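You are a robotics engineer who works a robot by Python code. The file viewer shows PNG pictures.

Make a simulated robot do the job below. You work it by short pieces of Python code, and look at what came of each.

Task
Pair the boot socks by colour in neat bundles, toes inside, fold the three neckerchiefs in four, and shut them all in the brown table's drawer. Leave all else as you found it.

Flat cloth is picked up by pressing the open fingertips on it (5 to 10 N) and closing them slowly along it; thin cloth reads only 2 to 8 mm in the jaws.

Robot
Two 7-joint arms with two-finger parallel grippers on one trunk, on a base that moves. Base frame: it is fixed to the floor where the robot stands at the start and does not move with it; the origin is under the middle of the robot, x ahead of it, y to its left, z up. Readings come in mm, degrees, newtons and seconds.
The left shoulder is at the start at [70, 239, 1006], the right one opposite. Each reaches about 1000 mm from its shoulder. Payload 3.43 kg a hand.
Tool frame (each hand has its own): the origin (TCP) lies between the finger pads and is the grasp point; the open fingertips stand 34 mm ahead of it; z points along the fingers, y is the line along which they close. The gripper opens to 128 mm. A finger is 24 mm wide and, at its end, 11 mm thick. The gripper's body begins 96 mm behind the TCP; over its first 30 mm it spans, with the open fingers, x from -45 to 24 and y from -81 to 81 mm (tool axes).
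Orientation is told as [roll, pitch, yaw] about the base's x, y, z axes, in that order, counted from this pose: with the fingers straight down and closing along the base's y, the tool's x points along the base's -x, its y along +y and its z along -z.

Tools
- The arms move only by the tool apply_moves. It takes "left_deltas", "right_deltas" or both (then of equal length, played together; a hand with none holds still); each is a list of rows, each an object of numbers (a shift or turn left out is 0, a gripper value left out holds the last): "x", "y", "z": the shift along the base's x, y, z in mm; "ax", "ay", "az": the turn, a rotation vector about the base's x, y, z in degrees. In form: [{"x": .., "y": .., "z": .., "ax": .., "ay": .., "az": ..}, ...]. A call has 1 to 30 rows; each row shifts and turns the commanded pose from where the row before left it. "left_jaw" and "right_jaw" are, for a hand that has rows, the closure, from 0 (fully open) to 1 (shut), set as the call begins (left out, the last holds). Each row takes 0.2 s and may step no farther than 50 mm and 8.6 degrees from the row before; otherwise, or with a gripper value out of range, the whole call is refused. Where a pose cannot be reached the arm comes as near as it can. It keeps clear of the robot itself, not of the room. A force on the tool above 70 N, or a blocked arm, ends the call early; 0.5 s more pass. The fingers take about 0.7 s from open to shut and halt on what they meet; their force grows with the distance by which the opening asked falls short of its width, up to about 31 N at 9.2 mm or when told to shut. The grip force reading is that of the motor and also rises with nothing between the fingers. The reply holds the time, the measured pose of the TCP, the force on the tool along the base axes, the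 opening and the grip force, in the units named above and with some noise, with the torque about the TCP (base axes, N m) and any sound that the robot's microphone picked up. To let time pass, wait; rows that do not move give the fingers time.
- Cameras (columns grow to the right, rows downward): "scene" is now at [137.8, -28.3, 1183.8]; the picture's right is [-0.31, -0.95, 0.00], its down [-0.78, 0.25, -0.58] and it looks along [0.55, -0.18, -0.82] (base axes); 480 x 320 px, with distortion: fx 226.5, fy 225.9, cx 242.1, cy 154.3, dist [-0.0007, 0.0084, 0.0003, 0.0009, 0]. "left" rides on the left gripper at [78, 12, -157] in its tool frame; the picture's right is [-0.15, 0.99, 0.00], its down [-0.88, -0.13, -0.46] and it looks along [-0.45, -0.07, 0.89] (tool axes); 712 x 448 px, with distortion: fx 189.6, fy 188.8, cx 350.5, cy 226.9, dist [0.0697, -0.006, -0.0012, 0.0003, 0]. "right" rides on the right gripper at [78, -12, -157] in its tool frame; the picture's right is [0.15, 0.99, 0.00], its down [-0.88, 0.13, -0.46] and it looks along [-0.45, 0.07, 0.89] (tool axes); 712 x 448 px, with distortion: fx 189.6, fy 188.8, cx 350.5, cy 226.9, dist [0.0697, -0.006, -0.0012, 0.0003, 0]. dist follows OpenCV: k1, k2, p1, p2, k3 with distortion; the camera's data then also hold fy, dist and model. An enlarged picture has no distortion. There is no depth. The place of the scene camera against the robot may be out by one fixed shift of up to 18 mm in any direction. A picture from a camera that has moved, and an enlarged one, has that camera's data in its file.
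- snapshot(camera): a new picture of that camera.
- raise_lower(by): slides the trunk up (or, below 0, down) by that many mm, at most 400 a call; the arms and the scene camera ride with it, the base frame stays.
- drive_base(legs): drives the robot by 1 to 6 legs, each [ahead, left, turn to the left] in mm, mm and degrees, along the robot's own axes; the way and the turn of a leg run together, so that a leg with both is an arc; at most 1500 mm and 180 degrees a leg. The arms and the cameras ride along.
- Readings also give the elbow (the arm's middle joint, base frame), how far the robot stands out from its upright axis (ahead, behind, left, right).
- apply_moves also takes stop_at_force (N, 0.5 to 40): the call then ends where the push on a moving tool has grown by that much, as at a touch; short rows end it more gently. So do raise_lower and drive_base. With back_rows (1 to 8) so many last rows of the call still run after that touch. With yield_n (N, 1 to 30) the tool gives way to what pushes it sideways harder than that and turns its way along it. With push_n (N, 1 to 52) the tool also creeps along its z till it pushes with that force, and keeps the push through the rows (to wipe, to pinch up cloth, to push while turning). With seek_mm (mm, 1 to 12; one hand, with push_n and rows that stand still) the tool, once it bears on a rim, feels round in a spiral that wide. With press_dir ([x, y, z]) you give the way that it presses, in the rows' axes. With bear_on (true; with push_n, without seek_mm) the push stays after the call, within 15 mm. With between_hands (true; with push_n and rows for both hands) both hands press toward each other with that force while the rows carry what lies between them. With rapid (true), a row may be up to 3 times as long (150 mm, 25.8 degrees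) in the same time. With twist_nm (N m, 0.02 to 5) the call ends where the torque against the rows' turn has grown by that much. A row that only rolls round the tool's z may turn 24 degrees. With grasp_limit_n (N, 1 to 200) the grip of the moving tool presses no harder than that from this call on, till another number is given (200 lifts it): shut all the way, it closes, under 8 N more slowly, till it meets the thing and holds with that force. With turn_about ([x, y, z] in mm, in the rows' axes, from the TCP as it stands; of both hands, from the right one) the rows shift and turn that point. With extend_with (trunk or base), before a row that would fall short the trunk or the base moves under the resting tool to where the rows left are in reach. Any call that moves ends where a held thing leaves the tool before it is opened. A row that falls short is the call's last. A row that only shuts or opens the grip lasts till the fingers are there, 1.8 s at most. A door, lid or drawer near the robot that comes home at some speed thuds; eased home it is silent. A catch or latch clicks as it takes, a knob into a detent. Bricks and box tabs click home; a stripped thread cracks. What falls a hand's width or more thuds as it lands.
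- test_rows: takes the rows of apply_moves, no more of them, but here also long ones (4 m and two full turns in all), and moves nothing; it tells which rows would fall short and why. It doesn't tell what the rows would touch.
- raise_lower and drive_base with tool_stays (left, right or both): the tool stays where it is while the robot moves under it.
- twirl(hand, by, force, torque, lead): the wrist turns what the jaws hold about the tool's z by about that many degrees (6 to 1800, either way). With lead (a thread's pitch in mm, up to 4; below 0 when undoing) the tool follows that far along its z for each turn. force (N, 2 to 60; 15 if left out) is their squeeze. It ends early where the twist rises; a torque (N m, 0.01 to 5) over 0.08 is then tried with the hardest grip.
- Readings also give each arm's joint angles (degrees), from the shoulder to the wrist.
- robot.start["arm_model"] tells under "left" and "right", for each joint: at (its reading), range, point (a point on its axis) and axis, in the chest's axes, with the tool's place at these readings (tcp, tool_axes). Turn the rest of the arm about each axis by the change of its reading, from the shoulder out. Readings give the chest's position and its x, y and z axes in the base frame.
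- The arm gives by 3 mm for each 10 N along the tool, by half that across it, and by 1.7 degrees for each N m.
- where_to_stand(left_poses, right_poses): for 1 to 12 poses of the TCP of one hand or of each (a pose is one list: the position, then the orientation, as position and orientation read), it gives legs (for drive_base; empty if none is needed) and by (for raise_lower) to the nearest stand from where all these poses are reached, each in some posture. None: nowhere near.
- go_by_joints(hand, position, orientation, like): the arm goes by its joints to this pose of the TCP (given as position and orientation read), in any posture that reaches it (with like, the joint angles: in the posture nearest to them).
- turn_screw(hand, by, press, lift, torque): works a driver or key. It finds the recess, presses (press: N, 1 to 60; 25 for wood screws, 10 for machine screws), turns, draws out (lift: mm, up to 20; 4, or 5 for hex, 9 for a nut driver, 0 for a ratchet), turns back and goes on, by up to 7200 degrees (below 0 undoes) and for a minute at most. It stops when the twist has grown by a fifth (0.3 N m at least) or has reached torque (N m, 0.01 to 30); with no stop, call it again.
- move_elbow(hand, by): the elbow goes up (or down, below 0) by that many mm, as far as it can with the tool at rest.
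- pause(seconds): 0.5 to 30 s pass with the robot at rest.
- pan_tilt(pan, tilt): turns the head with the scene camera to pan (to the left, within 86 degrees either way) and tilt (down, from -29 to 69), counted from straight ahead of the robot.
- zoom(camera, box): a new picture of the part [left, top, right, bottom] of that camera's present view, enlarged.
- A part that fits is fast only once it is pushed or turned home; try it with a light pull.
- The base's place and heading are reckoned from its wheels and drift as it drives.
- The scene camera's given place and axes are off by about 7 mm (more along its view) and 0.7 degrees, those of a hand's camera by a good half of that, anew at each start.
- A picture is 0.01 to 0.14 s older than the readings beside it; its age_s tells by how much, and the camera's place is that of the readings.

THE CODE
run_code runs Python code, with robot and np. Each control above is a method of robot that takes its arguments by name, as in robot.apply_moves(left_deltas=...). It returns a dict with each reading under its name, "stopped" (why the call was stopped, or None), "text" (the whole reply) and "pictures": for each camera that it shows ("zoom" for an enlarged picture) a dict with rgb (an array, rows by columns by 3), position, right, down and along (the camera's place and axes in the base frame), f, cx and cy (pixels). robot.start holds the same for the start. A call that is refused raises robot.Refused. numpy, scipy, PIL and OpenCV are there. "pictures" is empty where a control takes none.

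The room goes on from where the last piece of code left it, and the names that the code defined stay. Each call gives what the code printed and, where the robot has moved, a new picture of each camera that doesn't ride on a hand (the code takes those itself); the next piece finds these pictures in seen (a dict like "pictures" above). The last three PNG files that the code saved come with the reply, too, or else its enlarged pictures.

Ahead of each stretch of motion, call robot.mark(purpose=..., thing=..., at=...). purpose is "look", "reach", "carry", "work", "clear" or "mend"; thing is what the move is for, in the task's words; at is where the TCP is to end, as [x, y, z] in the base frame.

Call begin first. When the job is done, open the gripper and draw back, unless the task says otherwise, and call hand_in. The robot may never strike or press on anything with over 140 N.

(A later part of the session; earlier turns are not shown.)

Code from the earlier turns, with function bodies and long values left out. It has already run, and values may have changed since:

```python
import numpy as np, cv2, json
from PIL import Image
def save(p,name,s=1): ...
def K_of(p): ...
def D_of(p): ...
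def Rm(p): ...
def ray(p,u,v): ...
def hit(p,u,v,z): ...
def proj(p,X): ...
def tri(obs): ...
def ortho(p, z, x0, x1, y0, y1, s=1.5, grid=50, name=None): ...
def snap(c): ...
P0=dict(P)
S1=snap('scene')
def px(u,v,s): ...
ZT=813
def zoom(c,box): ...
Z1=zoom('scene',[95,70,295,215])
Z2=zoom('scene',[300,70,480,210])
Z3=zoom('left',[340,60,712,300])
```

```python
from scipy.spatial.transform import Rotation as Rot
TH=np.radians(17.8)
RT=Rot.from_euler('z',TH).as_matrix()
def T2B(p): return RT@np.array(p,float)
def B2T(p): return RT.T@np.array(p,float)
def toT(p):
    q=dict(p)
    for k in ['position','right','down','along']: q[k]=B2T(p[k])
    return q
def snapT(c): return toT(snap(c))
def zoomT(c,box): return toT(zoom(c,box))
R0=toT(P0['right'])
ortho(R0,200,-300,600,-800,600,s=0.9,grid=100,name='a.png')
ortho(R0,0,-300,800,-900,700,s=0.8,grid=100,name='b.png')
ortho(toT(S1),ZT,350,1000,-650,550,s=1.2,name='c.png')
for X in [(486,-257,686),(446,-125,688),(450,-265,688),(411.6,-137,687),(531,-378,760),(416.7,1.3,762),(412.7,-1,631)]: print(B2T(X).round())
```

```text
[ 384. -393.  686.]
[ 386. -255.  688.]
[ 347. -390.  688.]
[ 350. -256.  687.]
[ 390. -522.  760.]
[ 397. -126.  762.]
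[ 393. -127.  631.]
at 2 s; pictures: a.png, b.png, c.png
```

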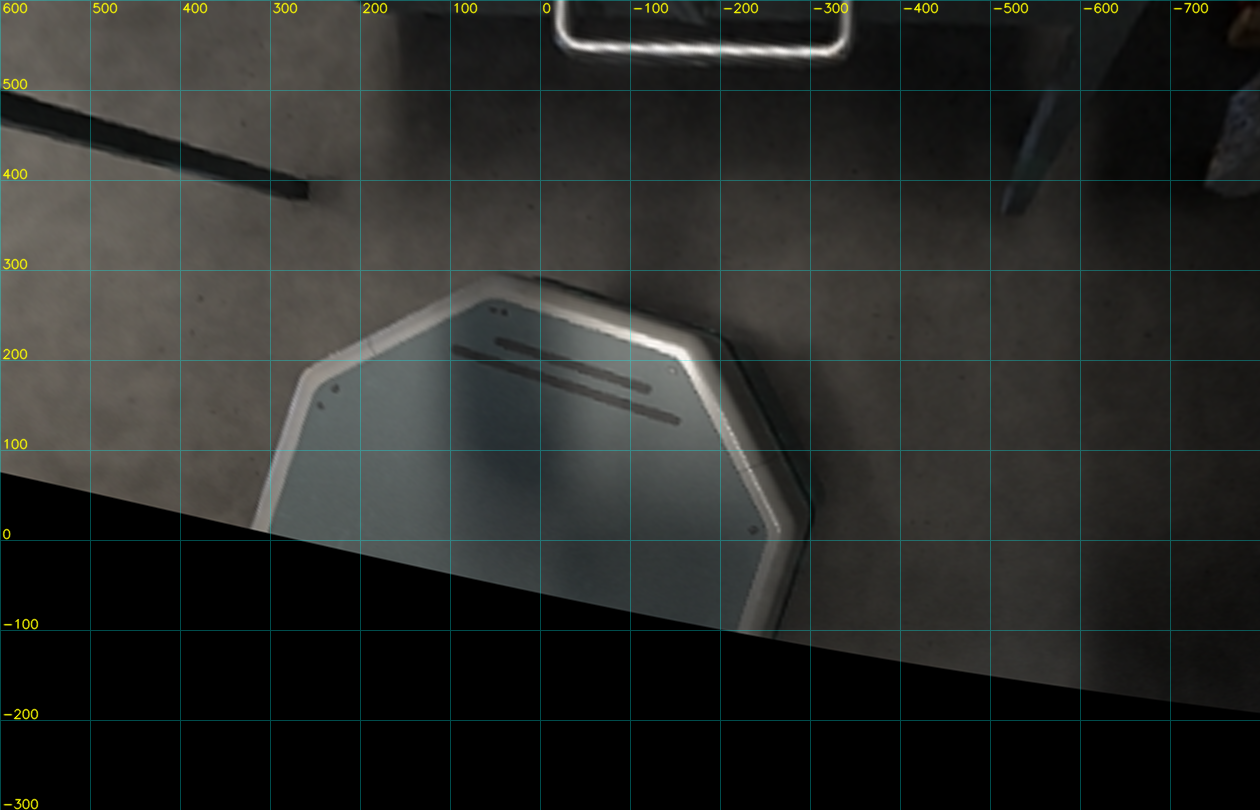

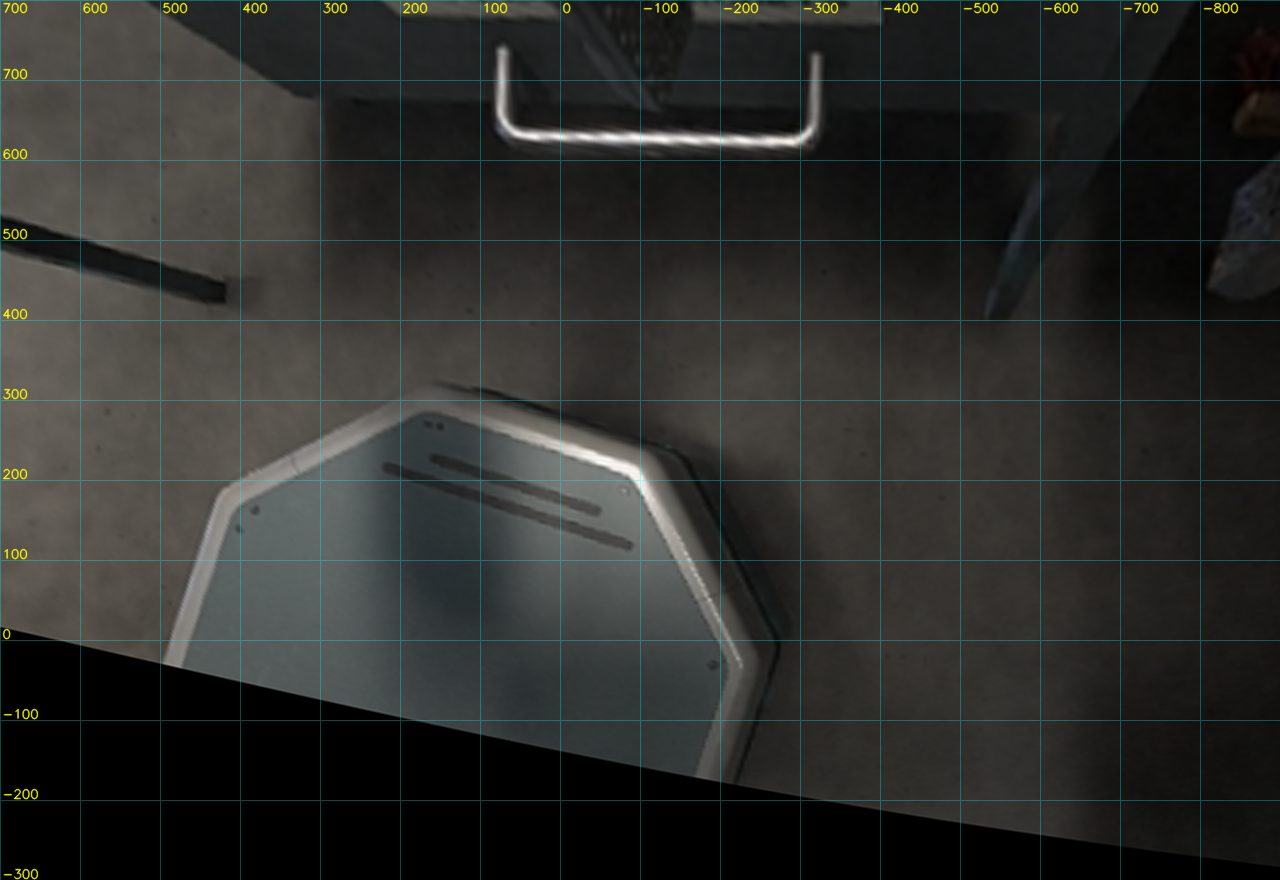

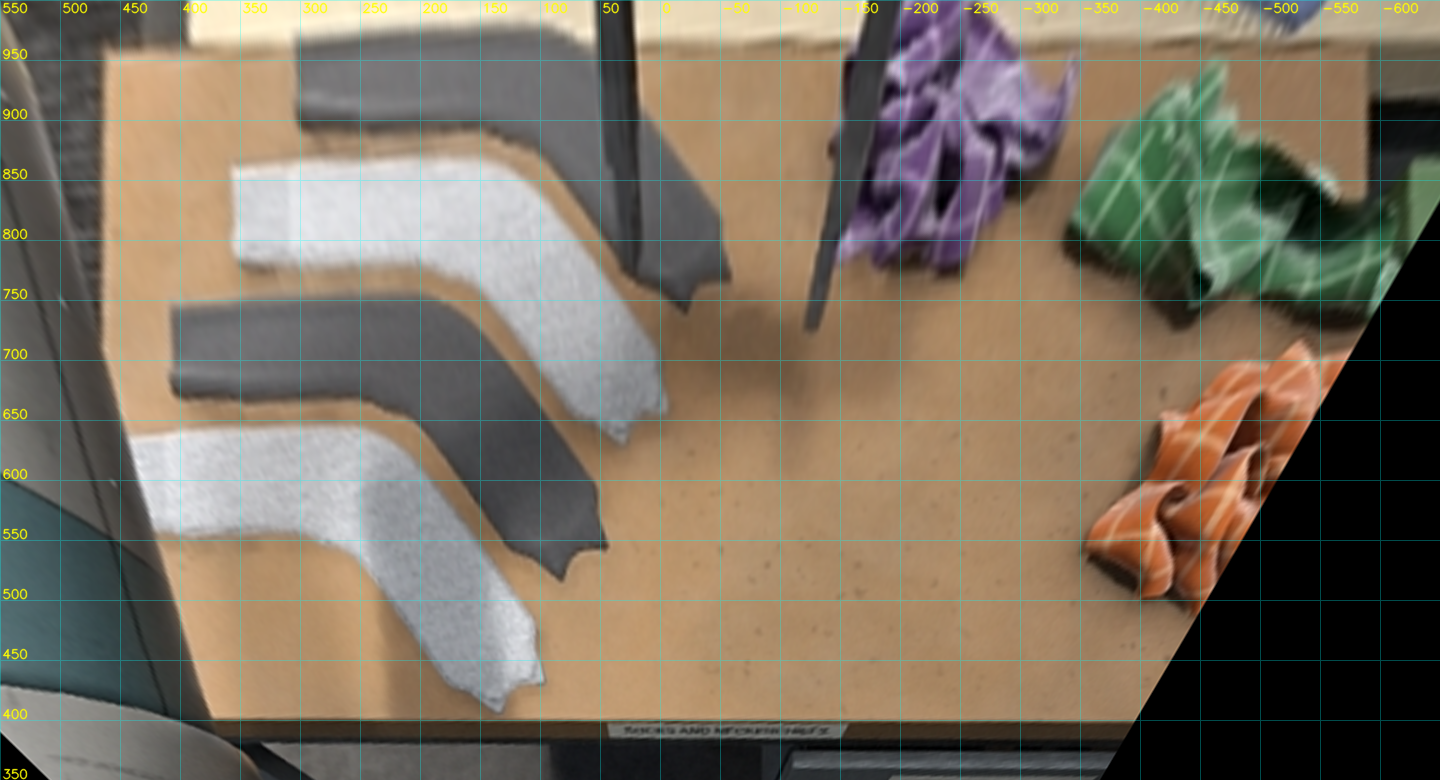

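```python
ST={}
def upd(r):
    ST.update({k:v for k,v in r.items() if k not in('pictures','text')}); return r
def ori2R(o): # tool rotation in base from roll,pitch,yaw
    return Rot.from_euler('xyz',o,degrees=True).as_matrix()@np.diag([-1,1,-1.])
def R2ori(R): return Rot.from_matrix(R@np.diag([-1,1,-1.])).as_euler('xyz',degrees=True)
def pos(h): return B2T(ST[h+'_position'])
def rot(h): return RT.T@ori2R(ST[h+'_orientation'])
def rep(r=None):
    if r is not None:
        upd(r)
        if r['stopped']: print('STOPPED:',r['stopped'])
        for l in r['text'].split('\n'):
            if not l.startswith(('time_s','left_','right_','trunk travel','robot x','stands out','chest','head pan')): print('  >',l)
    for h in('left','right'):
        print(h,pos(h).round(1),R2ori(rot(h)).round(1),'F',B2T(ST[h+'_force']).round(1),'w',ST[h+'_width'],'g',ST[h+'_finger_force'],'q',np.round(ST[h+'_joint angles']).astype(int).tolist(),'elb',B2T(ST[h+'_elbow']).round())
    print('t',ST['time_s'],'chest',B2T(ST['chest position']).round(),'base',ST['robot x, y, heading'])
def mark(p,thing,at): robot.mark(purpose=p,thing=thing,at=[float(round(x,1)) for x in T2B(at)])
mark('reach','boot socks',[835,295,1075])
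rep(robot.raise_lower(by=180))
x,y,hd=ST['robot x, y, heading']
d=T2B([165,130,0])[:2]-[x,y]; dth=np.radians(17.8-hd); a=np.radians(hd)+dth/2
leg=np.array([[np.cos(a),np.sin(a)],[-np.sin(a),np.cos(a)]])@d/(np.sin(dth/2)/(dth/2))
print(leg)
rep(robot.drive_base(legs=[[float(leg[0]),float(leg[1]),float(np.degrees(dth))]]))
rep(robot.pan_tilt(pan=0,tilt=55))
S=snapT('scene'); save(S,'s.png',2.5)
ortho(S,ZT,350,1000,-650,550,s=1.2,name='c.png');
```

```text
left [ 690.5  -50.2 1073.3] [  0.1   0.1 -17.8] F [0.2 0.7 0.3] w 128.2 g 0.0 q [102, 29, -90, 84, 100, -97, 55] elb [ 558.  262. 1267.]
right [ 270.8 -447.2 1083.7] [  0.1   0.1 -17.8] F [ 0.6 -0.2  0. ] w 128.2 g 0.1 q [110, 70, -86, 135, -69, 101, -113] elb [  29. -673. 1247.]
t 4.3 chest [   4.   -2. 1185.] base [2.3, 1.4, -0.2]
[140.72297682 153.81126228]
left [ 832.6  298.2 1073. ] [0.1 0.2 0.5] F [ 0.3 -0.2 -0.3] w 128.2 g 0.0 q [102, 29, -90, 84, 100, -97, 55] elb [ 608.  552. 1268.]
right [ 558.8 -210.4 1083.8] [0.  0.2 0.4] F [ 0.4  0.3 -0.1] w 128.2 g 0.1 q [110, 70, -86, 135, -69, 101, -113] elb [ 399. -502. 1247.]
t 6.4 chest [ 166.  128. 1185.] base [114.9, 173.7, 18.3]
left [ 831.5  296.7 1074.1] [0.1 0.1 0.5] F [0.2 0.6 0.2] w 128.2 g 0.0 q [102, 29, -90, 84, 100, -97, 55] elb [ 608.  552. 1268.]
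right [ 557.4 -211.7 1083.7] [0.1 0.1 0.4] F [ 0.  -0.2  0.2] w 128.2 g 0.0 q [110, 70, -86, 135, -69, 101, -113] elb [ 397. -503. 1247.]
t 7.7 chest [ 165.  127. 1185.] base [114.8, 173.5, 18.2]
at 8 s; pictures: scene, s.png, c.png
```

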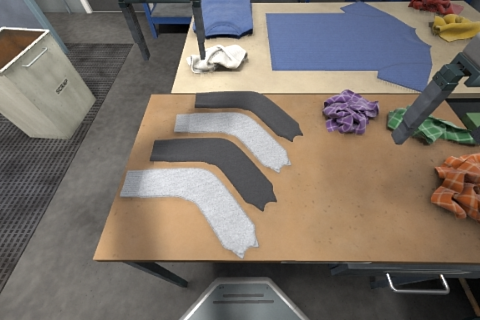

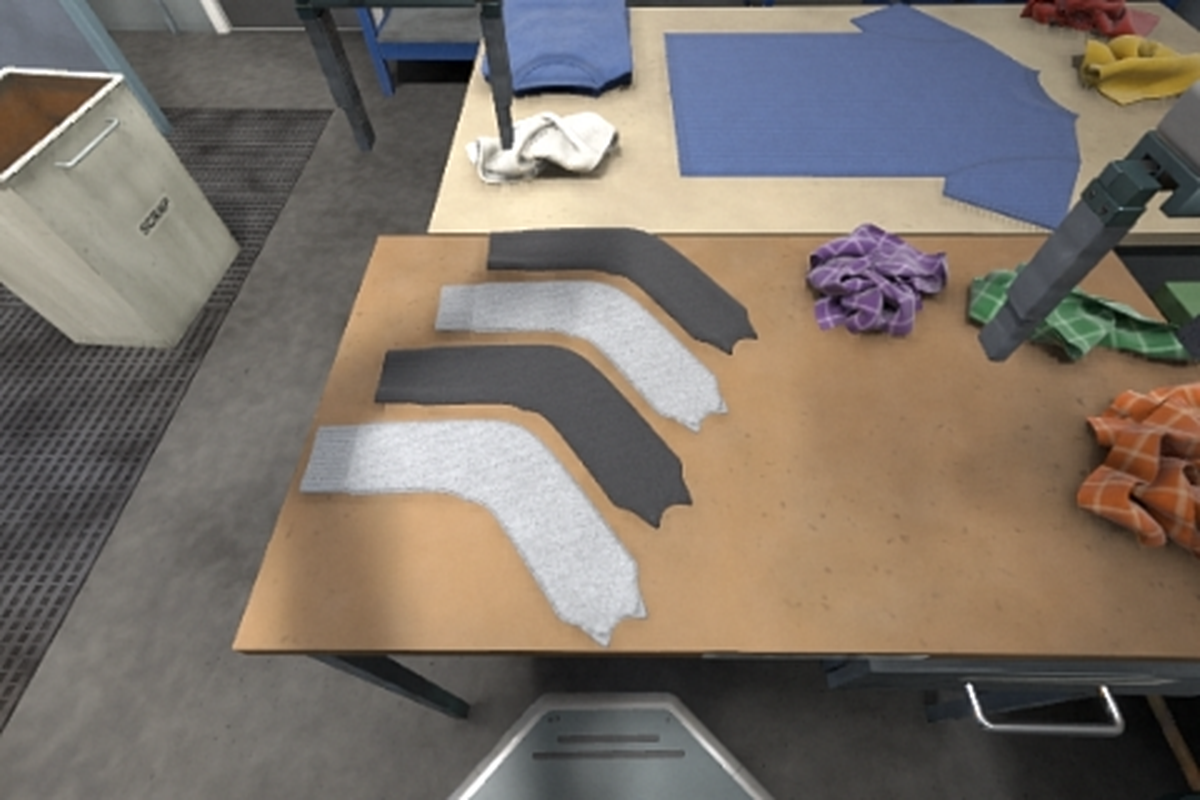

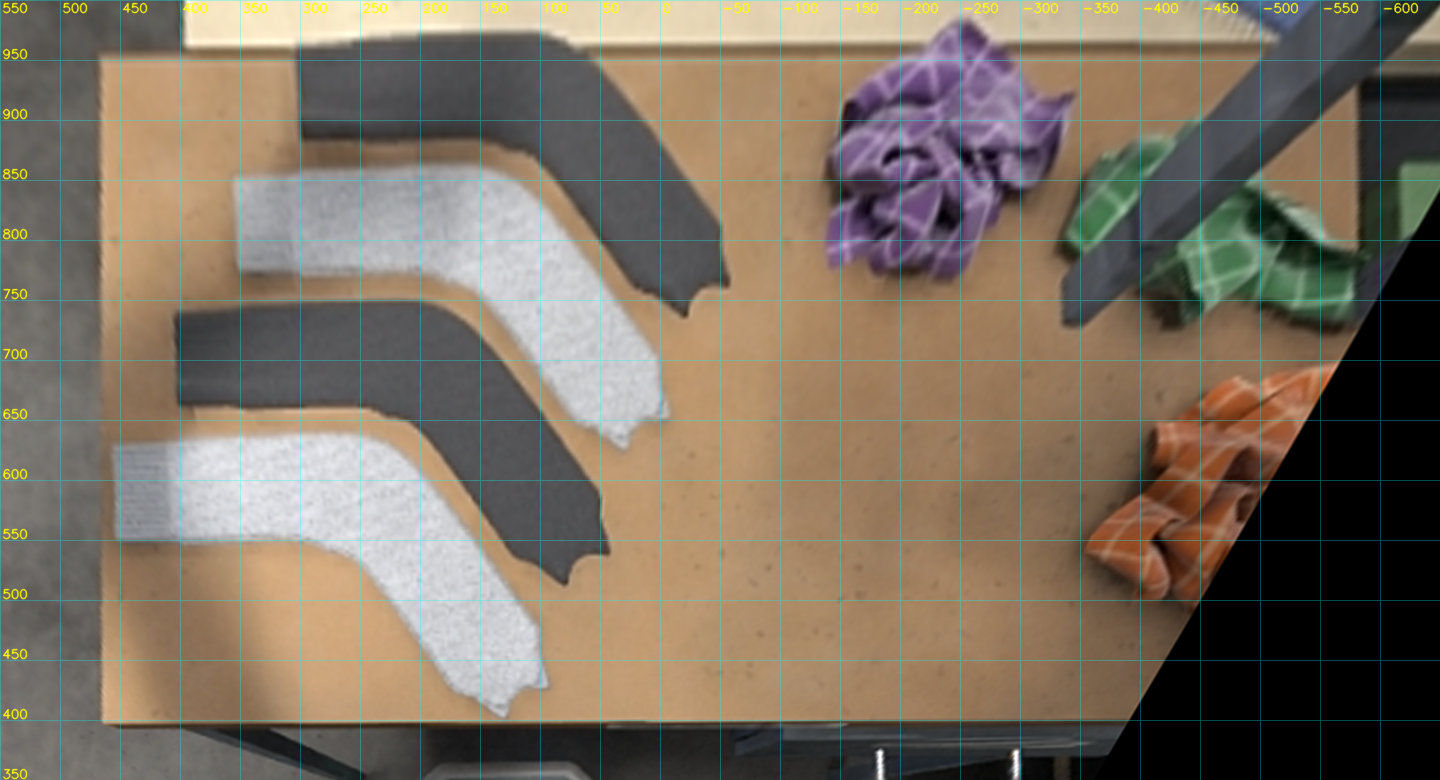

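```python
import inspect
try:
    print(inspect.signature(robot.apply_moves)); print(robot.apply_moves.__doc__)
except Exception as e: print(e)
def mosaic(x0,x1,y0,y1,z=None,s=2,name='m.png',cam='scene',grid=50,tile=150):
    z=ZT if z is None else z
    p=snapT(cam); Hh,Ww=p['rgb'].shape[:2]
    c=proj(p,[[x,y,z] for x in np.linspace(x0,x1,5) for y in np.linspace(y0,y1,5)]); c=c[c[:,0]>-5000]
    l,t=np.maximum(c.min(0)-3,0); r,b=np.minimum(c.max(0)+3,[Ww,Hh])
    base=ortho(p,z,x0,x1,y0,y1,s,grid=0)
    nx=max(1,int(np.ceil((r-l)/tile))); ny=max(1,int(np.ceil((b-t)/(tile*Hh/Ww))))
    for i in range(nx):
        for j in range(ny):
            bx=[max(0,l+(r-l)*i/nx-4),max(0,t+(b-t)*j/ny-4),min(Ww,l+(r-l)*(i+1)/nx+4),min(Hh,t+(b-t)*(j+1)/ny+4)]
            q=zoomT(cam,bx); o=ortho(q,z,x0,x1,y0,y1,s,grid=0)
            q2=dict(q); w=np.zeros_like(q['rgb']); w[3:-3,3:-3]=255; q2['rgb']=w
            m=ortho(q2,z,x0,x1,y0,y1,s,grid=0)[...,0]>250
            base[m]=o[m]
    raw=base.copy()
    im=gridify(base,x0,x1,y0,y1,s,grid)
    if name: Image.fromarray(im).save(name)
    return dict(im=raw,x0=x0,x1=x1,y0=y0,y1=y1,s=s,p=p)
def gridify(im,x0,x1,y0,y1,s,grid=50):
    if not grid: return im
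    H,W=im.shape[:2]; ov=im.copy()
    xs=range(int(np.ceil(x0/grid))*grid,int(x1)+1,grid); ys=range(int(np.ceil(y0/grid))*grid,int(y1)+1,grid)
    for x in xs: r=int((x1-x)*s);cv2.line(ov,(0,r),(W,r),(0,255,255),1)
    for y in ys: c=int((y1-y)*s);cv2.line(ov,(c,0),(c,H),(0,255,255),1)
    im=cv2.addWeighted(ov,0.25,im,0.75,0)
    for x in xs: cv2.putText(im,str(x),(2,int((x1-x)*s)-2),0,0.45,(255,255,0),1,cv2.LINE_AA)
    for y in ys: cv2.putText(im,str(y),(int((y1-y)*s)+2,12),0,0.45,(255,255,0),1,cv2.LINE_AA)
    return im
M0=mosaic(380,1000,-100,500,z=815,s=2)

def RY(yaw,tilt=0,tdir=0):
    # fingers down, yaw about z; then fingers lean by tilt so that they point toward heading tdir
    R=ori2R([0,0,yaw])
    ax=np.array([np.sin(np.radians(tdir)),-np.cos(np.radians(tdir)),0])
    return Rot.from_rotvec(ax*np.radians(tilt)).as_matrix()@R
TIP=34.
def tip(h): return pos(h)+rot(h)[:,2]*TIP
def ang(Ra,Rb): return np.degrees(np.linalg.norm(Rot.from_matrix(Rb@Ra.T).as_rotvec()))
def slerp(Ra,Rb,t): return Rot.from_rotvec(Rot.from_matrix(Rb@Ra.T).as_rotvec()*t).as_matrix()@Ra
def to_rows(h,poses):
    # poses: list of (fingertip position, R) in the table frame
    p,R=pos(h),rot(h); rows=[]
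    for t,Rn in poses:
        pn=np.array(t,float)-Rn[:,2]*TIP
        d=T2B(pn-p); a=T2B(np.degrees(Rot.from_matrix(Rn@R.T).as_rotvec()))
        rows.append(dict(zip(['x','y','z','ax','ay','az'],[round(float(k),3) for k in (*d,*a)]))); p,R=pn,Rn
    return rows
def sample(W,step=40,astep=7,ease=True,smooth=True):
    # W: dict hand -> list of (tip,R) waypoints of equal length; returns dict hand -> poses
    hs=list(W); wp={h:[(tip(h),rot(h))]+[(np.array(t,float),R) for t,R in W[h]] for h in hs}
    for h in hs:
        for i in range(1,len(wp[h])):
            if wp[h][i][1] is None: wp[h][i]=(wp[h][i][0],wp[h][i-1][1])
    n=len(wp[hs[0]])
    seg=[max(1e-3,*[max(np.linalg.norm(wp[h][i+1][0]-wp[h][i][0])/step,ang(wp[h][i][1],wp[h][i+1][1])/astep) for h in hs]) for i in range(n-1)]
    cs=np.concatenate([[0],np.cumsum(seg)]); L=cs[-1]
    if ease and L>1.5:
        N=int(np.ceil(L+1)); w=np.ones(N); w[0]=w[-1]=0.5
    else:
        N=int(np.ceil(L)); w=np.ones(N)
    ss=np.cumsum(w)/w.sum()*L
    out={h:[] for h in hs}
    for s in ss:
        i=min(n-2,int(np.searchsorted(cs,s-1e-9))-1); t=(s-cs[i])/seg[i]
        for h in hs: out[h].append((wp[h][i][0]*(1-t)+wp[h][i+1][0]*t,slerp(wp[h][i][1],wp[h][i+1][1],t)))
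    return out
def jaw(w): return float(np.clip(1-w/128.,0,1))
def go(L=None,R=None,lw=None,rw=None,step=40,astep=7,test=False,quiet=False,hold=0,**kw):
    W={}
    if L is not None: W['left']=L
    if R is not None: W['right']=R
    PS=sample(W,step,astep)
    rows={h:to_rows(h,PS[h])+[{'x':0}]*hold for h in PS}; n=len(next(iter(rows.values())))
    if test:
        k=int(np.ceil(n/30))
        if k>1: rows={h:to_rows(h,PS[h][::-1][::k][::-1]) for h in PS}
        r=robot.test_rows(**{h+'_deltas':rows[h] for h in rows}); print(n,'rows:',r['text']); return r
    for i in range(0,n,30):
        a={h+'_deltas':rows[h][i:i+30] for h in rows}
        if lw is not None: a['left_jaw']=jaw(lw)
        if rw is not None: a['right_jaw']=jaw(rw)
        r=robot.apply_moves(**a,**kw); upd(r)
        if r['stopped']: break
    if not quiet or r['stopped']: rep(r)
    return r
print(tip('left'),tip('right'))
go(L=[([590,425,860],RY(0))],R=[([455,141,860],RY(-54))],test=True);
```

```text
(**given)
None
[ 831.44951783  296.77425737 1040.10010357] [ 557.30039302 -211.65849619 1049.70010357]
12 rows: right hand would fall short: row 4, 5, 6, 7, 8, 9, 10, 11 (row 4: joint 4 at its end (1 is at the shoulder); short by 20.0 mm and 2.0 degrees; another posture of the arm reaches the last pose; with extend_with the robot looks for a place from which the rows are in reach)
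at 8 s; pictures: scene, m.png
```

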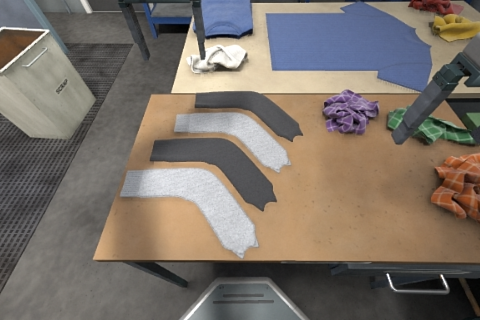

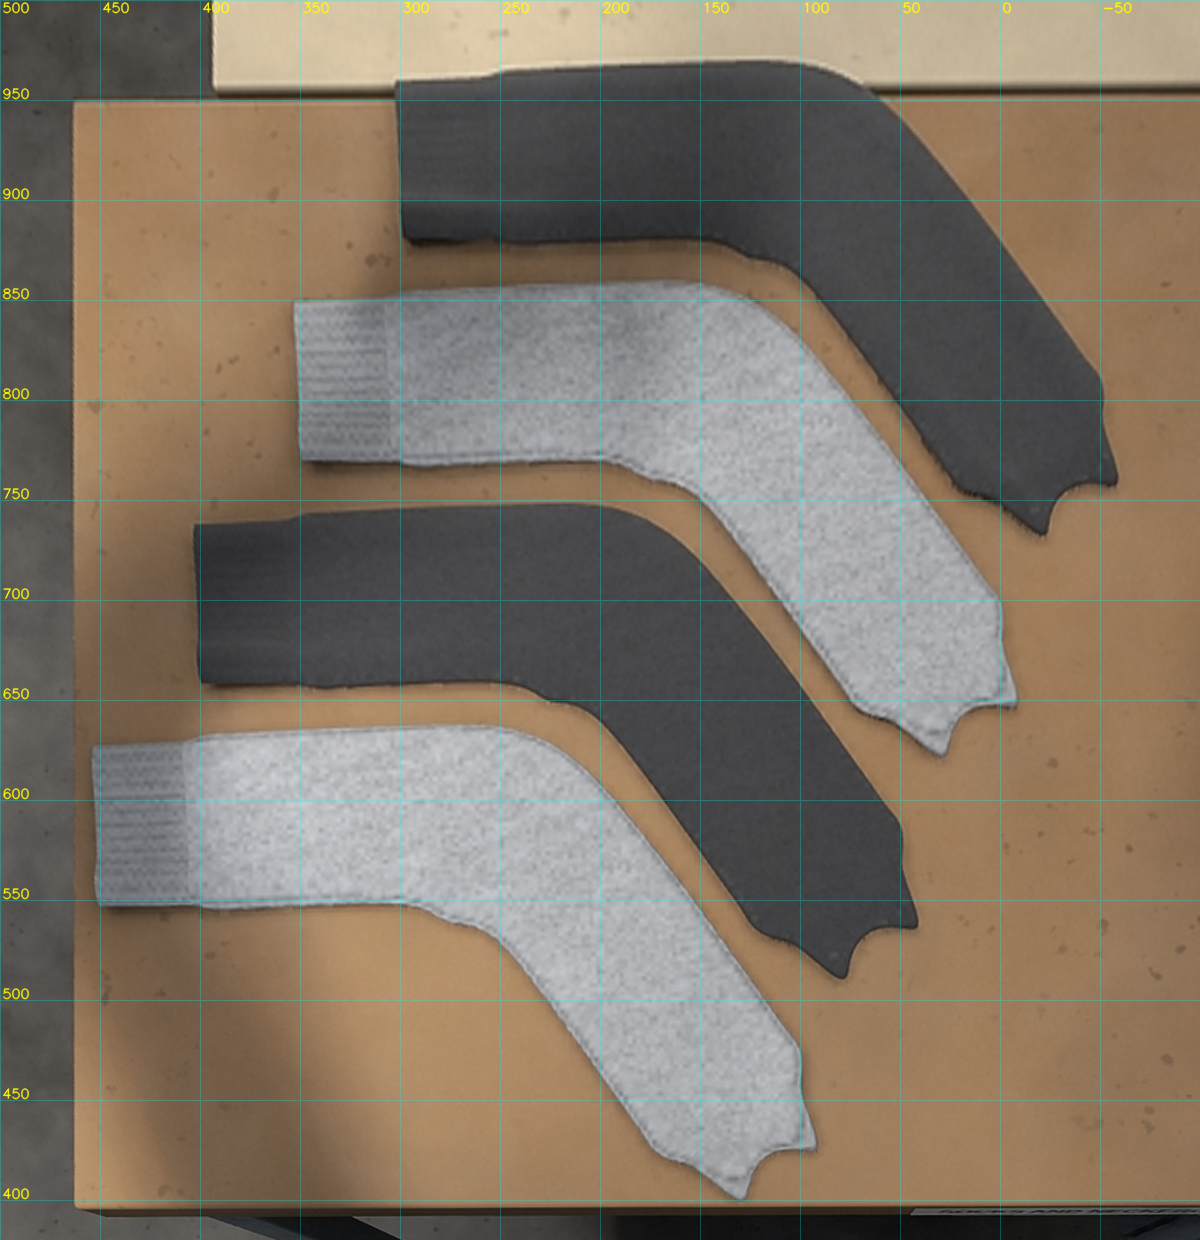

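```python
from scipy.optimize import least_squares
AM=robot.start['arm_model']
def fk(h,q,full=False):
    m=AM[h]; R=np.eye(3); t=np.zeros(3); pts=[]
    for i in range(7):
        a=np.array(m['axis'][i]); a=a/np.linalg.norm(a); p=np.array(m['point'][i])
        pts.append(R@p+t)
        Ri=Rot.from_rotvec(a*np.radians(q[i]-m['at'][i])).as_matrix()
        t=R@(p-Ri@p)+t; R=R@Ri
    P=R@np.array(m['tcp'])+t; A=R@np.array(m['tool_axes']).T
    return (P,A,np.array(pts)) if full else (P,A)
def chest(off=(0,0,0)):
    return B2T(ST['chest position'])+np.array(off), RT.T@np.array(ST['chest axes']).T
def fkT(h,q,off=(0,0,0)):
    c,C=chest(off); P,A,pts=fk(h,q,True); return C@P+c,C@A,pts@C.T+c
for h in('left','right'):
    P_,A_,pts=fkT(h,ST[h+'_joint angles']); print(P_,pos(h),ang(A_,rot(h)))
for q4 in [2,20,40,60,90,120,135,144]:
    q=list(AM['right']['at']);q[3]=q4;_,_,pts=fk('right',q,True);print(q4,np.linalg.norm(pts[5]-pts[1]).round())
def ik(h,tp,R,q0=None,off=(0,0,0),wreg=0.02):
    q0=np.array(ST[h+'_joint angles'] if q0 is None else q0,float); rg=np.array(AM[h]['range'])
    P=np.array(tp,float)-R[:,2]*TIP
    def f(q):
        p,A,_=fkT(h,q,off); return np.concatenate([p-P,5*np.degrees(Rot.from_matrix(A@R.T).as_rotvec()),wreg*(q-q0)])
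    s=least_squares(f,np.clip(q0,rg[:,0]+2.1,rg[:,1]-2.1),bounds=(rg[:,0]+2,rg[:,1]-2))
    return s.x.round(0),round(float(np.linalg.norm(s.fun[:6])),1),fkT(h,s.x,off)[2][3].round()
for t,R in [([455,141,815],RY(-54)),([455,141,815],RY(36)),([676,37,815],RY(-54)),([790,-15,815],RY(-54)),([500,0,900],RY(-20))]:
    print(t,ik('right',t,R))
for t,R in [([590,425,815],RY(0)),([920,270,815],RY(0))]:
    print(t,ik('left',t,R))
go(R=[([455,141,860],RY(-54))],test=True)
go(R=[([560,-50,900],RY(-25)),([455,141,860],RY(-54)),([455,141,815],RY(-54))],test=True);
go(L=[([920,270,815],RY(0))],R=[([790,-15,815],RY(-54))],test=True);
```

```text
[ 828.33619804  297.96410735 1076.86751772] [ 831.50937449  296.71543631 1074.1       ] 0.3053265151322696
[ 553.73989928 -210.99338096 1085.51211781] [ 557.36014692 -211.71742163 1083.7       ] 0.2330212162382618
2 766.0
20 765.0
40 742.0
60 697.0
90 591.0
120 446.0
135 363.0
144 311.0
[455, 141, 815] (array([  68.,    9.,  -92.,  137., -109.,  102.,    1.]), 0.0, array([ 630., -142., 1026.]))
[455, 141, 815] (array([  76.,    8.,  -99.,  137., -107.,   93.,  -86.]), 0.0, array([ 648., -137., 1079.]))
[676, 37, 815] (array([  80.,   30.,  -94.,  114., -101.,   85.,  -41.]), 0.0, array([ 615., -294., 1119.]))
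[790, -15, 815] (array([ 84.,  31., -96.,  94., -96.,  81., -62.]), 0.0, array([ 616., -299., 1142.]))
[500, 0, 900] (array([ 83.,  33., -86., 142., -90.,  95., -51.]), 25.3, array([ 608., -316., 1144.]))
[590, 425, 815] (array([  83.,   61., -100.,  132.,   76.,  -80.,   72.]), 0.0, array([ 458.,  730., 1150.]))
[920, 270, 815] (array([ 85.,  16., -97.,  57.,  90., -80.,  40.]), 0.0, array([ 646.,  460., 1142.]))
12 rows: right hand would fall short: row 4, 5, 6, 7, 8, 9, 10, 11 (row 4: joint 4 at its end (1 is at the shoulder); short by 20.0 mm and 2.0 degrees; another posture of the arm reaches the last pose; with extend_with the robot looks for a place from which the rows are in reach)
14 rows: every row is in reach
11 rows: every row is in reach
at 8 s; pictures: scene
```

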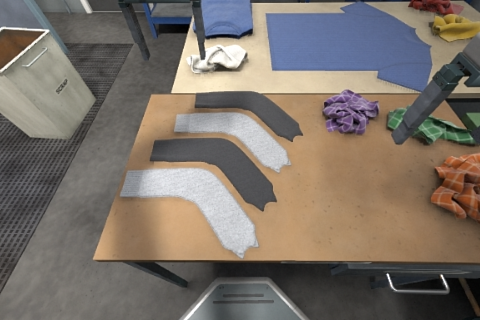

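```python
mark('reach','far dark boot sock',[918,268,849])
go(L=[([900,272,900],RY(0)),([918,268,832],RY(0))],R=[([760,-35,900],RY(-48)),([790,-10,832],RY(-54))],lw=42,rw=42)
HL=snapT('left');HR=snapT('right')
def drawpts(p,pts,name,s=1.5):
    im=np.array(Image.fromarray(p['rgb']).resize((int(p['rgb'].shape[1]*s),int(p['rgb'].shape[0]*s)),Image.LANCZOS))
    if len(pts):
        for u,v in proj(p,pts): cv2.circle(im,(int((u+.5)*s),int((v+.5)*s)),4,(255,0,0),1)
    if name: Image.fromarray(im).save(name)
    return im
drawpts(HL,[[881,298,815],[960,302,815],[770,350,815],[850,353,815]],'l.png')
drawpts(HR,[[733,-22,815],[758,-58,815],[622,28,815],[647,-8,815]],'r.png');
```

```text
> left joints allow a turn about the tool's z of: [210.0, -130.0]
  > right joints allow a turn about the tool's z of: [230.0, -110.0]
left [916.9 269.6 866.7] [-0.2  0.  -0.1] F [0.3 0.  1.2] w 42.1 g 0.0 q [85, 18, -95, 61, 89, -82, 42] elb [ 643.  472. 1152.]
right [789.4  -8.9 867. ] [ -0.   -0.1 -53.8] F [ 0.9 -0.6  0.4] w 42.1 g 0.1 q [87, 30, -99, 96, -94, 80, -60] elb [ 618. -297. 1165.]
t 11.3 chest [ 166.  128. 1187.] base [114.8, 173.6, 18.2]
at 11 s; pictures: scene, l.png, r.png
```

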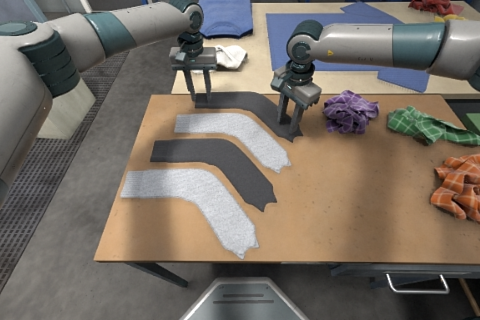

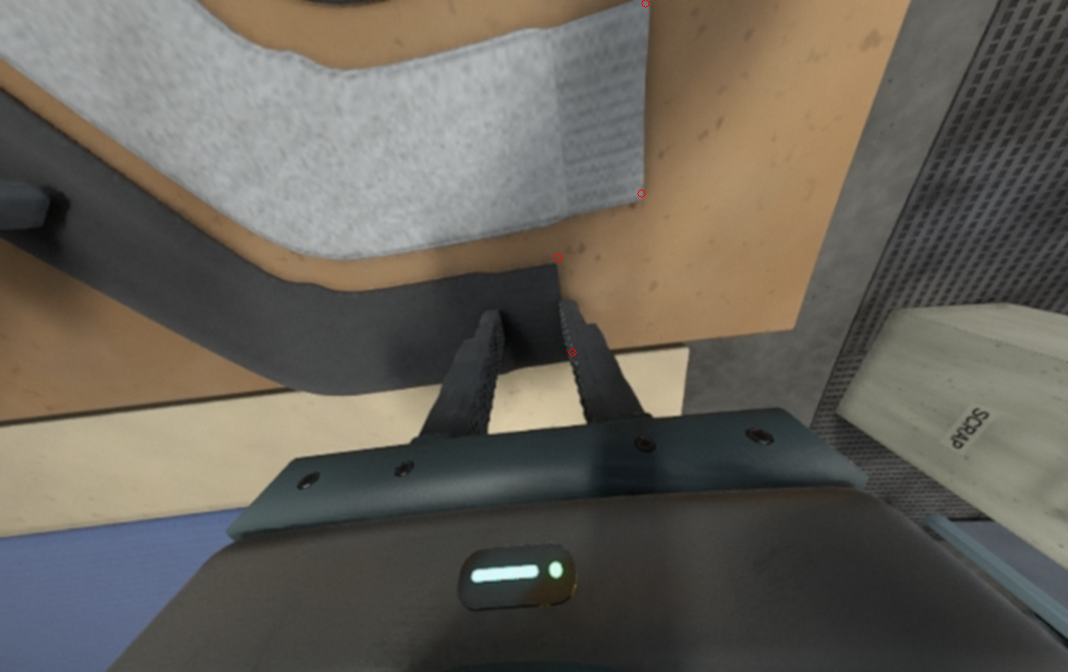

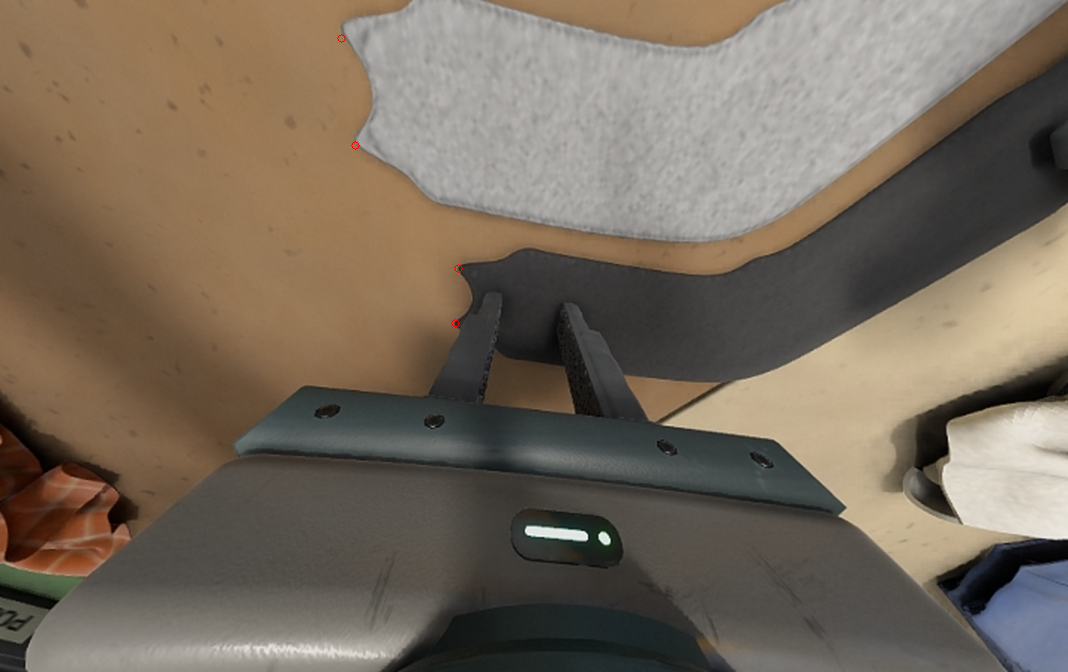

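```python
go(L=[([920,265,826],RY(0))],R=[([790,-10,826],RY(-54))],push_n=7,hold=2)
print(tip('left'),tip('right'))
```

```text
> left joints allow a turn about the tool's z of: [210.0, -130.0]
  > right joints allow a turn about the tool's z of: [230.0, -110.0]
left [919.5 264.9 857.2] [ 0.3  0.  -0. ] F [0.5 0.7 2.8] w 42.1 g 0.0 q [85, 16, -95, 59, 89, -82, 42] elb [ 645.  462. 1146.]
right [789.4  -8.9 857.3] [  0.1  -0.1 -54.3] F [-0.  -1.5  7.6] w 42.1 g 0.0 q [86, 30, -99, 95, -94, 80, -60] elb [ 618. -296. 1159.]
t 12.3 chest [ 165.  128. 1188.] base [114.8, 173.6, 18.2]
[919.49410867 265.07370813 823.20046606] [789.43988589  -8.9438078  823.30010357]
at 12 s; pictures: scene
```

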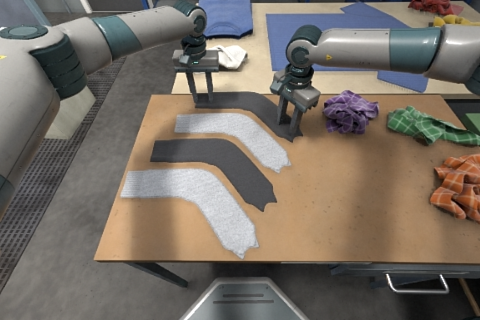

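```python
Z0=[{'x':0}]
def still(hs,n=2,lw=None,rw=None,quiet=False,**kw):
    a={h+'_deltas':Z0*n for h in hs}
    if lw is not None:a['left_jaw']=jaw(lw)
    if rw is not None:a['right_jaw']=jaw(rw)
    r=upd(robot.apply_moves(**a,**kw))
    if not quiet or r['stopped']: rep(r)
    return r
BOTH=['left','right']
still(BOTH,3,push_n=7)
print(tip('left'),tip('right'))
still(BOTH,6,lw=0,rw=0,push_n=7,grasp_limit_n=25)
print(tip('left'),tip('right'))
def hz(h,name=None,box=(240,110,480,290),s=1):
    q=zoomT(h,box)
    if name: save(q,name,s)
    return q
hz('left','l.png');hz('right','r.png');
```

```text
> left joints allow a turn about the tool's z of: [210.0, -130.0]
  > right joints allow a turn about the tool's z of: [230.0, -110.0]
left [919.5 264.9 856.7] [ 0.3  0.  -0. ] F [-0.1  1.3  6.8] w 42.1 g 0.1 q [84, 16, -95, 58, 88, -82, 42] elb [ 645.  462. 1145.]
right [789.4  -8.9 857.3] [  0.1  -0.1 -54.3] F [ 0.4 -1.5  6.4] w 42.1 g 0.1 q [86, 30, -99, 95, -94, 80, -60] elb [ 618. -296. 1159.]
t 13.1 chest [ 165.  128. 1187.] base [114.8, 173.6, 18.2]
[919.49410867 265.07370813 822.70046606] [789.43988589  -8.9438078  823.30010357]
  > left joints allow a turn about the tool's z of: [210.0, -130.0]
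  > right joints allow a turn about the tool's z of: [230.0, -110.0]
left [919.3 264.1 856.7] [ 0.2  0.  -0.1] F [ 0.1 -0.7  7.1] w 3.2 g 27.9 q [84, 16, -95, 58, 88, -82, 42] elb [ 645.  462. 1145.]
right [789.6  -8.7 857.4] [  0.2  -0.1 -54.2] F [-0.2  1.   6.5] w 3.2 g 30.9 q [86, 30, -99, 95, -94, 79, -60] elb [ 618. -296. 1159.]
t 15.7 chest [ 164.  128. 1187.] base [114.8, 173.6, 18.2]
[919.34497251 264.22209428 822.70020714] [789.77017307  -8.68445129 823.40025892]
at 16 s; pictures: scene, l.png, r.png
```

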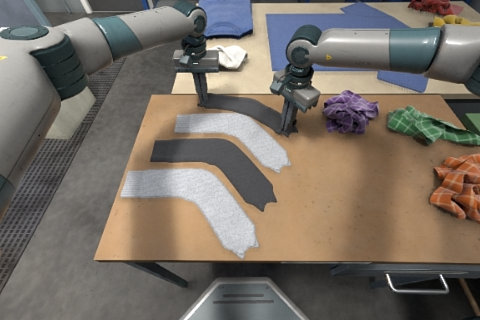

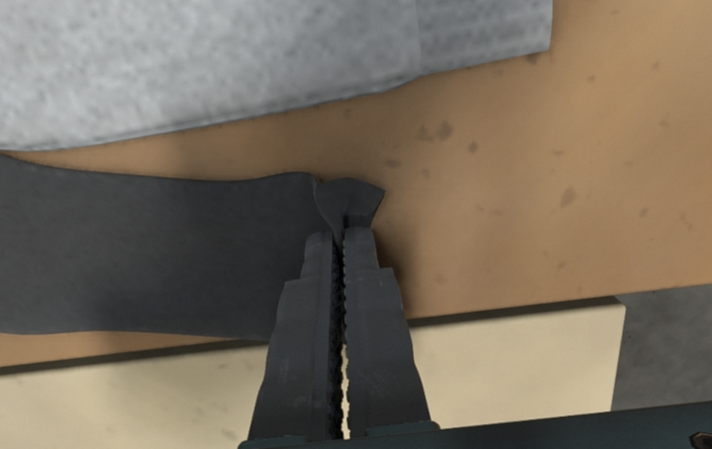

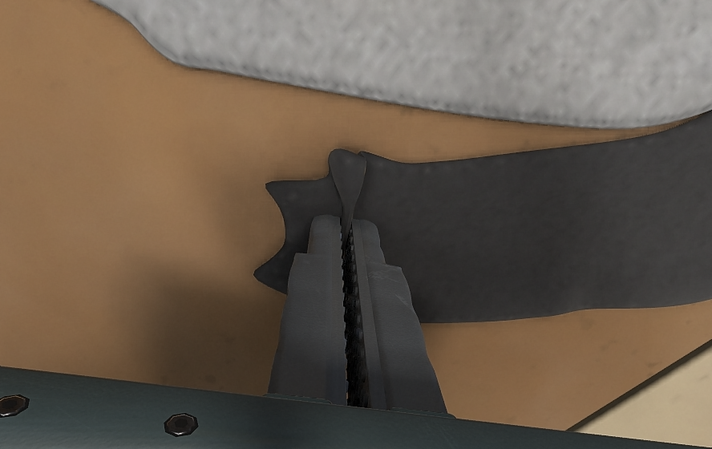

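```python
ZT=821
mark('carry','far dark boot sock',[697,345,860])
fd=np.array([0.808,0.588,0])
tl=np.array([697,345,0.]);tr=np.array([583,103,0.])
up=lambda z:np.array([0,0,z],float)
nrm=np.array([0.905,-0.426,0])  # from the chord toward the heel
go(L=[([919,246,880],None),([880,262,935],None),(tl+nrm*60+up(935),None)],R=[([805,3,880],None),([766,20,935],None),(tr+nrm*60+up(935),None)],step=30)
Z=zoomT('scene',[120,60,360,220]);save(Z,'z.png',2)
save(snapT('left'),'l.png',1.5);save(snapT('right'),'r.png',1.5)
```

```text
> left joints allow a turn about the tool's z of: [230.0, -100.0]
  > right joints allow a turn about the tool's z of: [200.0, -140.0]
left [751.8 320.9 965.8] [ 0.2  0.1 -0. ] F [ 0.6 -0.4  0.3] w 3.2 g 28.2 q [94, 39, -92, 105, 93, -89, 66] elb [ 580.  613. 1208.]
right [637.5  77.6 965.4] [ -0.3   0.1 -54.3] F [ 0.1 -0.7 -0.2] w 3.2 g 29.9 q [96, 25, -93, 120, -86, 87, -30] elb [ 633. -260. 1222.]
t 18.9 chest [ 165.  129. 1185.] base [114.8, 173.6, 18.2]
at 19 s; pictures: scene, z.png, l.png, r.png
```

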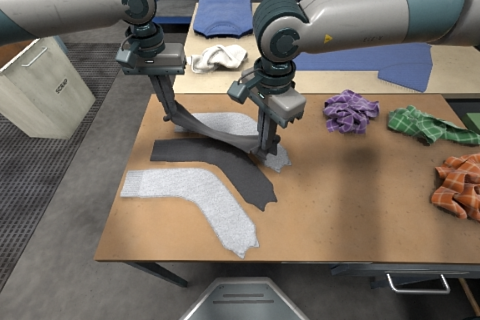

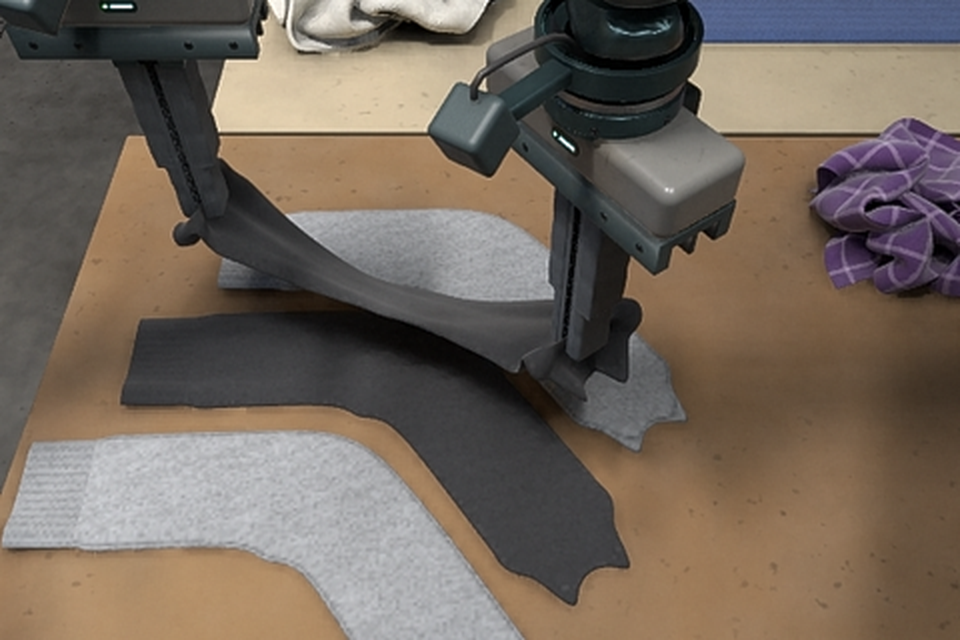

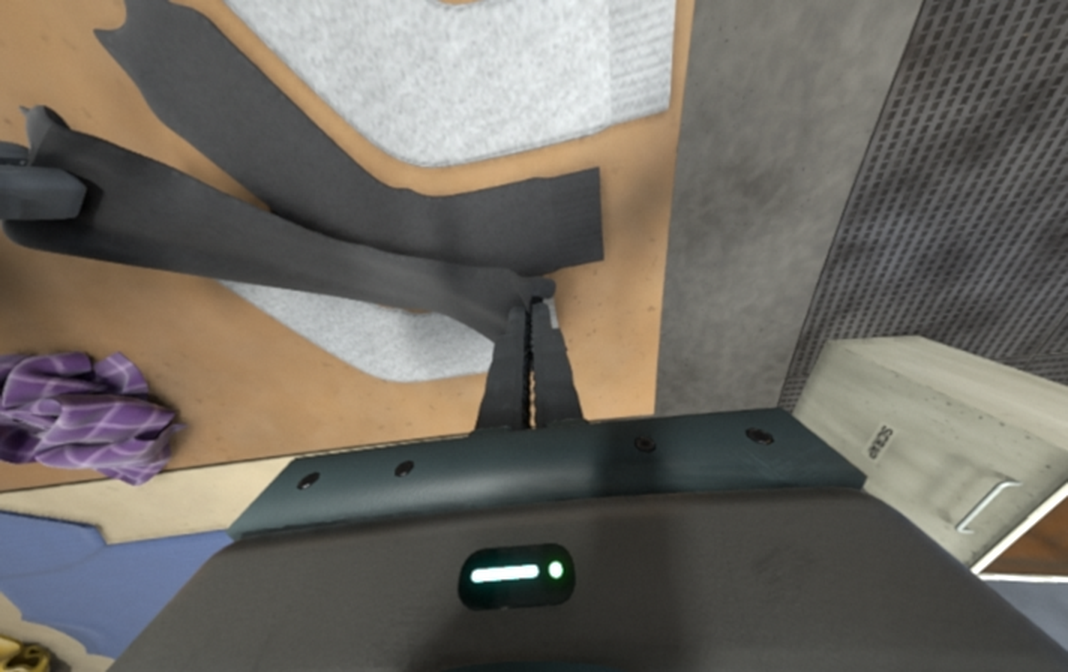

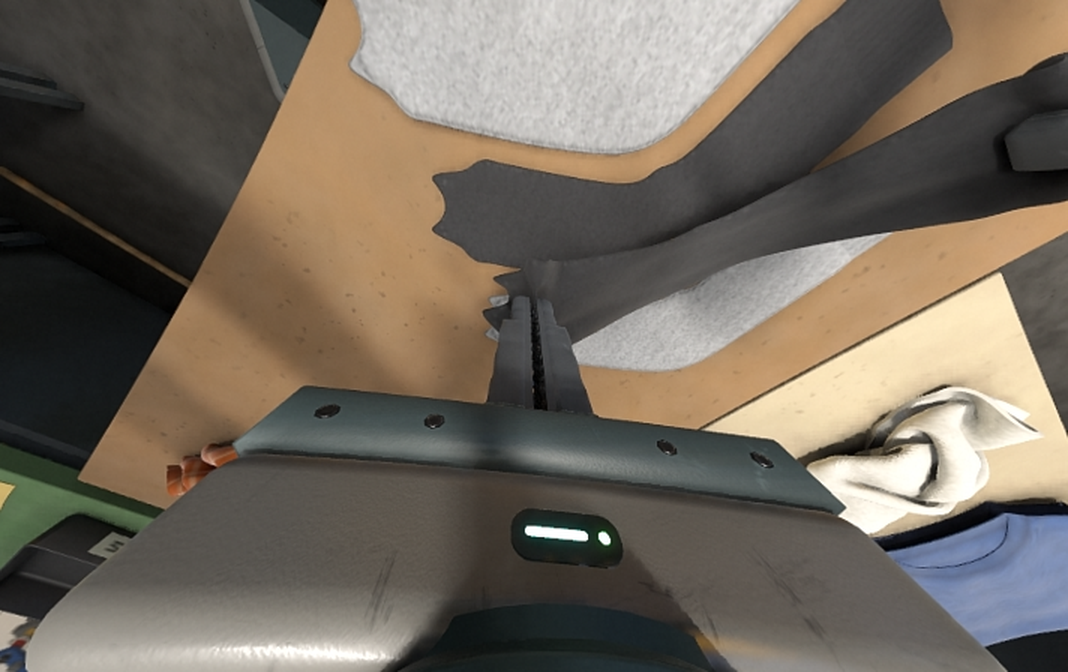

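```python
def layarc(tl,tr,nrm,path,**kw):
    return go(L=[(tl+nrm*o+up(ZT+z),None) for o,z in path],R=[(tr+nrm*o+up(ZT+z),None) for o,z in path],**kw)
layarc(tl,tr,nrm,[(44,86),(24,62),(8,35),(0,9)],step=18)
M=mosaic(480,880,-20,440,z=ZT+2,s=2.5)
save(snapT('left'),'l.png',1.5);save(snapT('right'),'r.png',1.5)
```

```text
> left joints allow a turn about the tool's z of: [240.0, -100.0]
  > right joints allow a turn about the tool's z of: [200.0, -150.0]
left [696.8 344.8 864.1] [ 0.2  0.1 -0. ] F [ 0.6 -0.2  1. ] w 3.2 g 28.0 q [84, 44, -96, 115, 82, -82, 71] elb [ 553.  647. 1153.]
right [582.4 102.2 864. ] [ -0.3   0.1 -54.3] F [ 0.2 -0.1  0.4] w 3.2 g 30.6 q [86, 20, -101, 126, -100, 82, -19] elb [ 644. -226. 1153.]
t 21.5 chest [ 165.  129. 1190.] base [114.8, 173.6, 18.2]
at 22 s; pictures: scene, m.png, l.png, r.png
```

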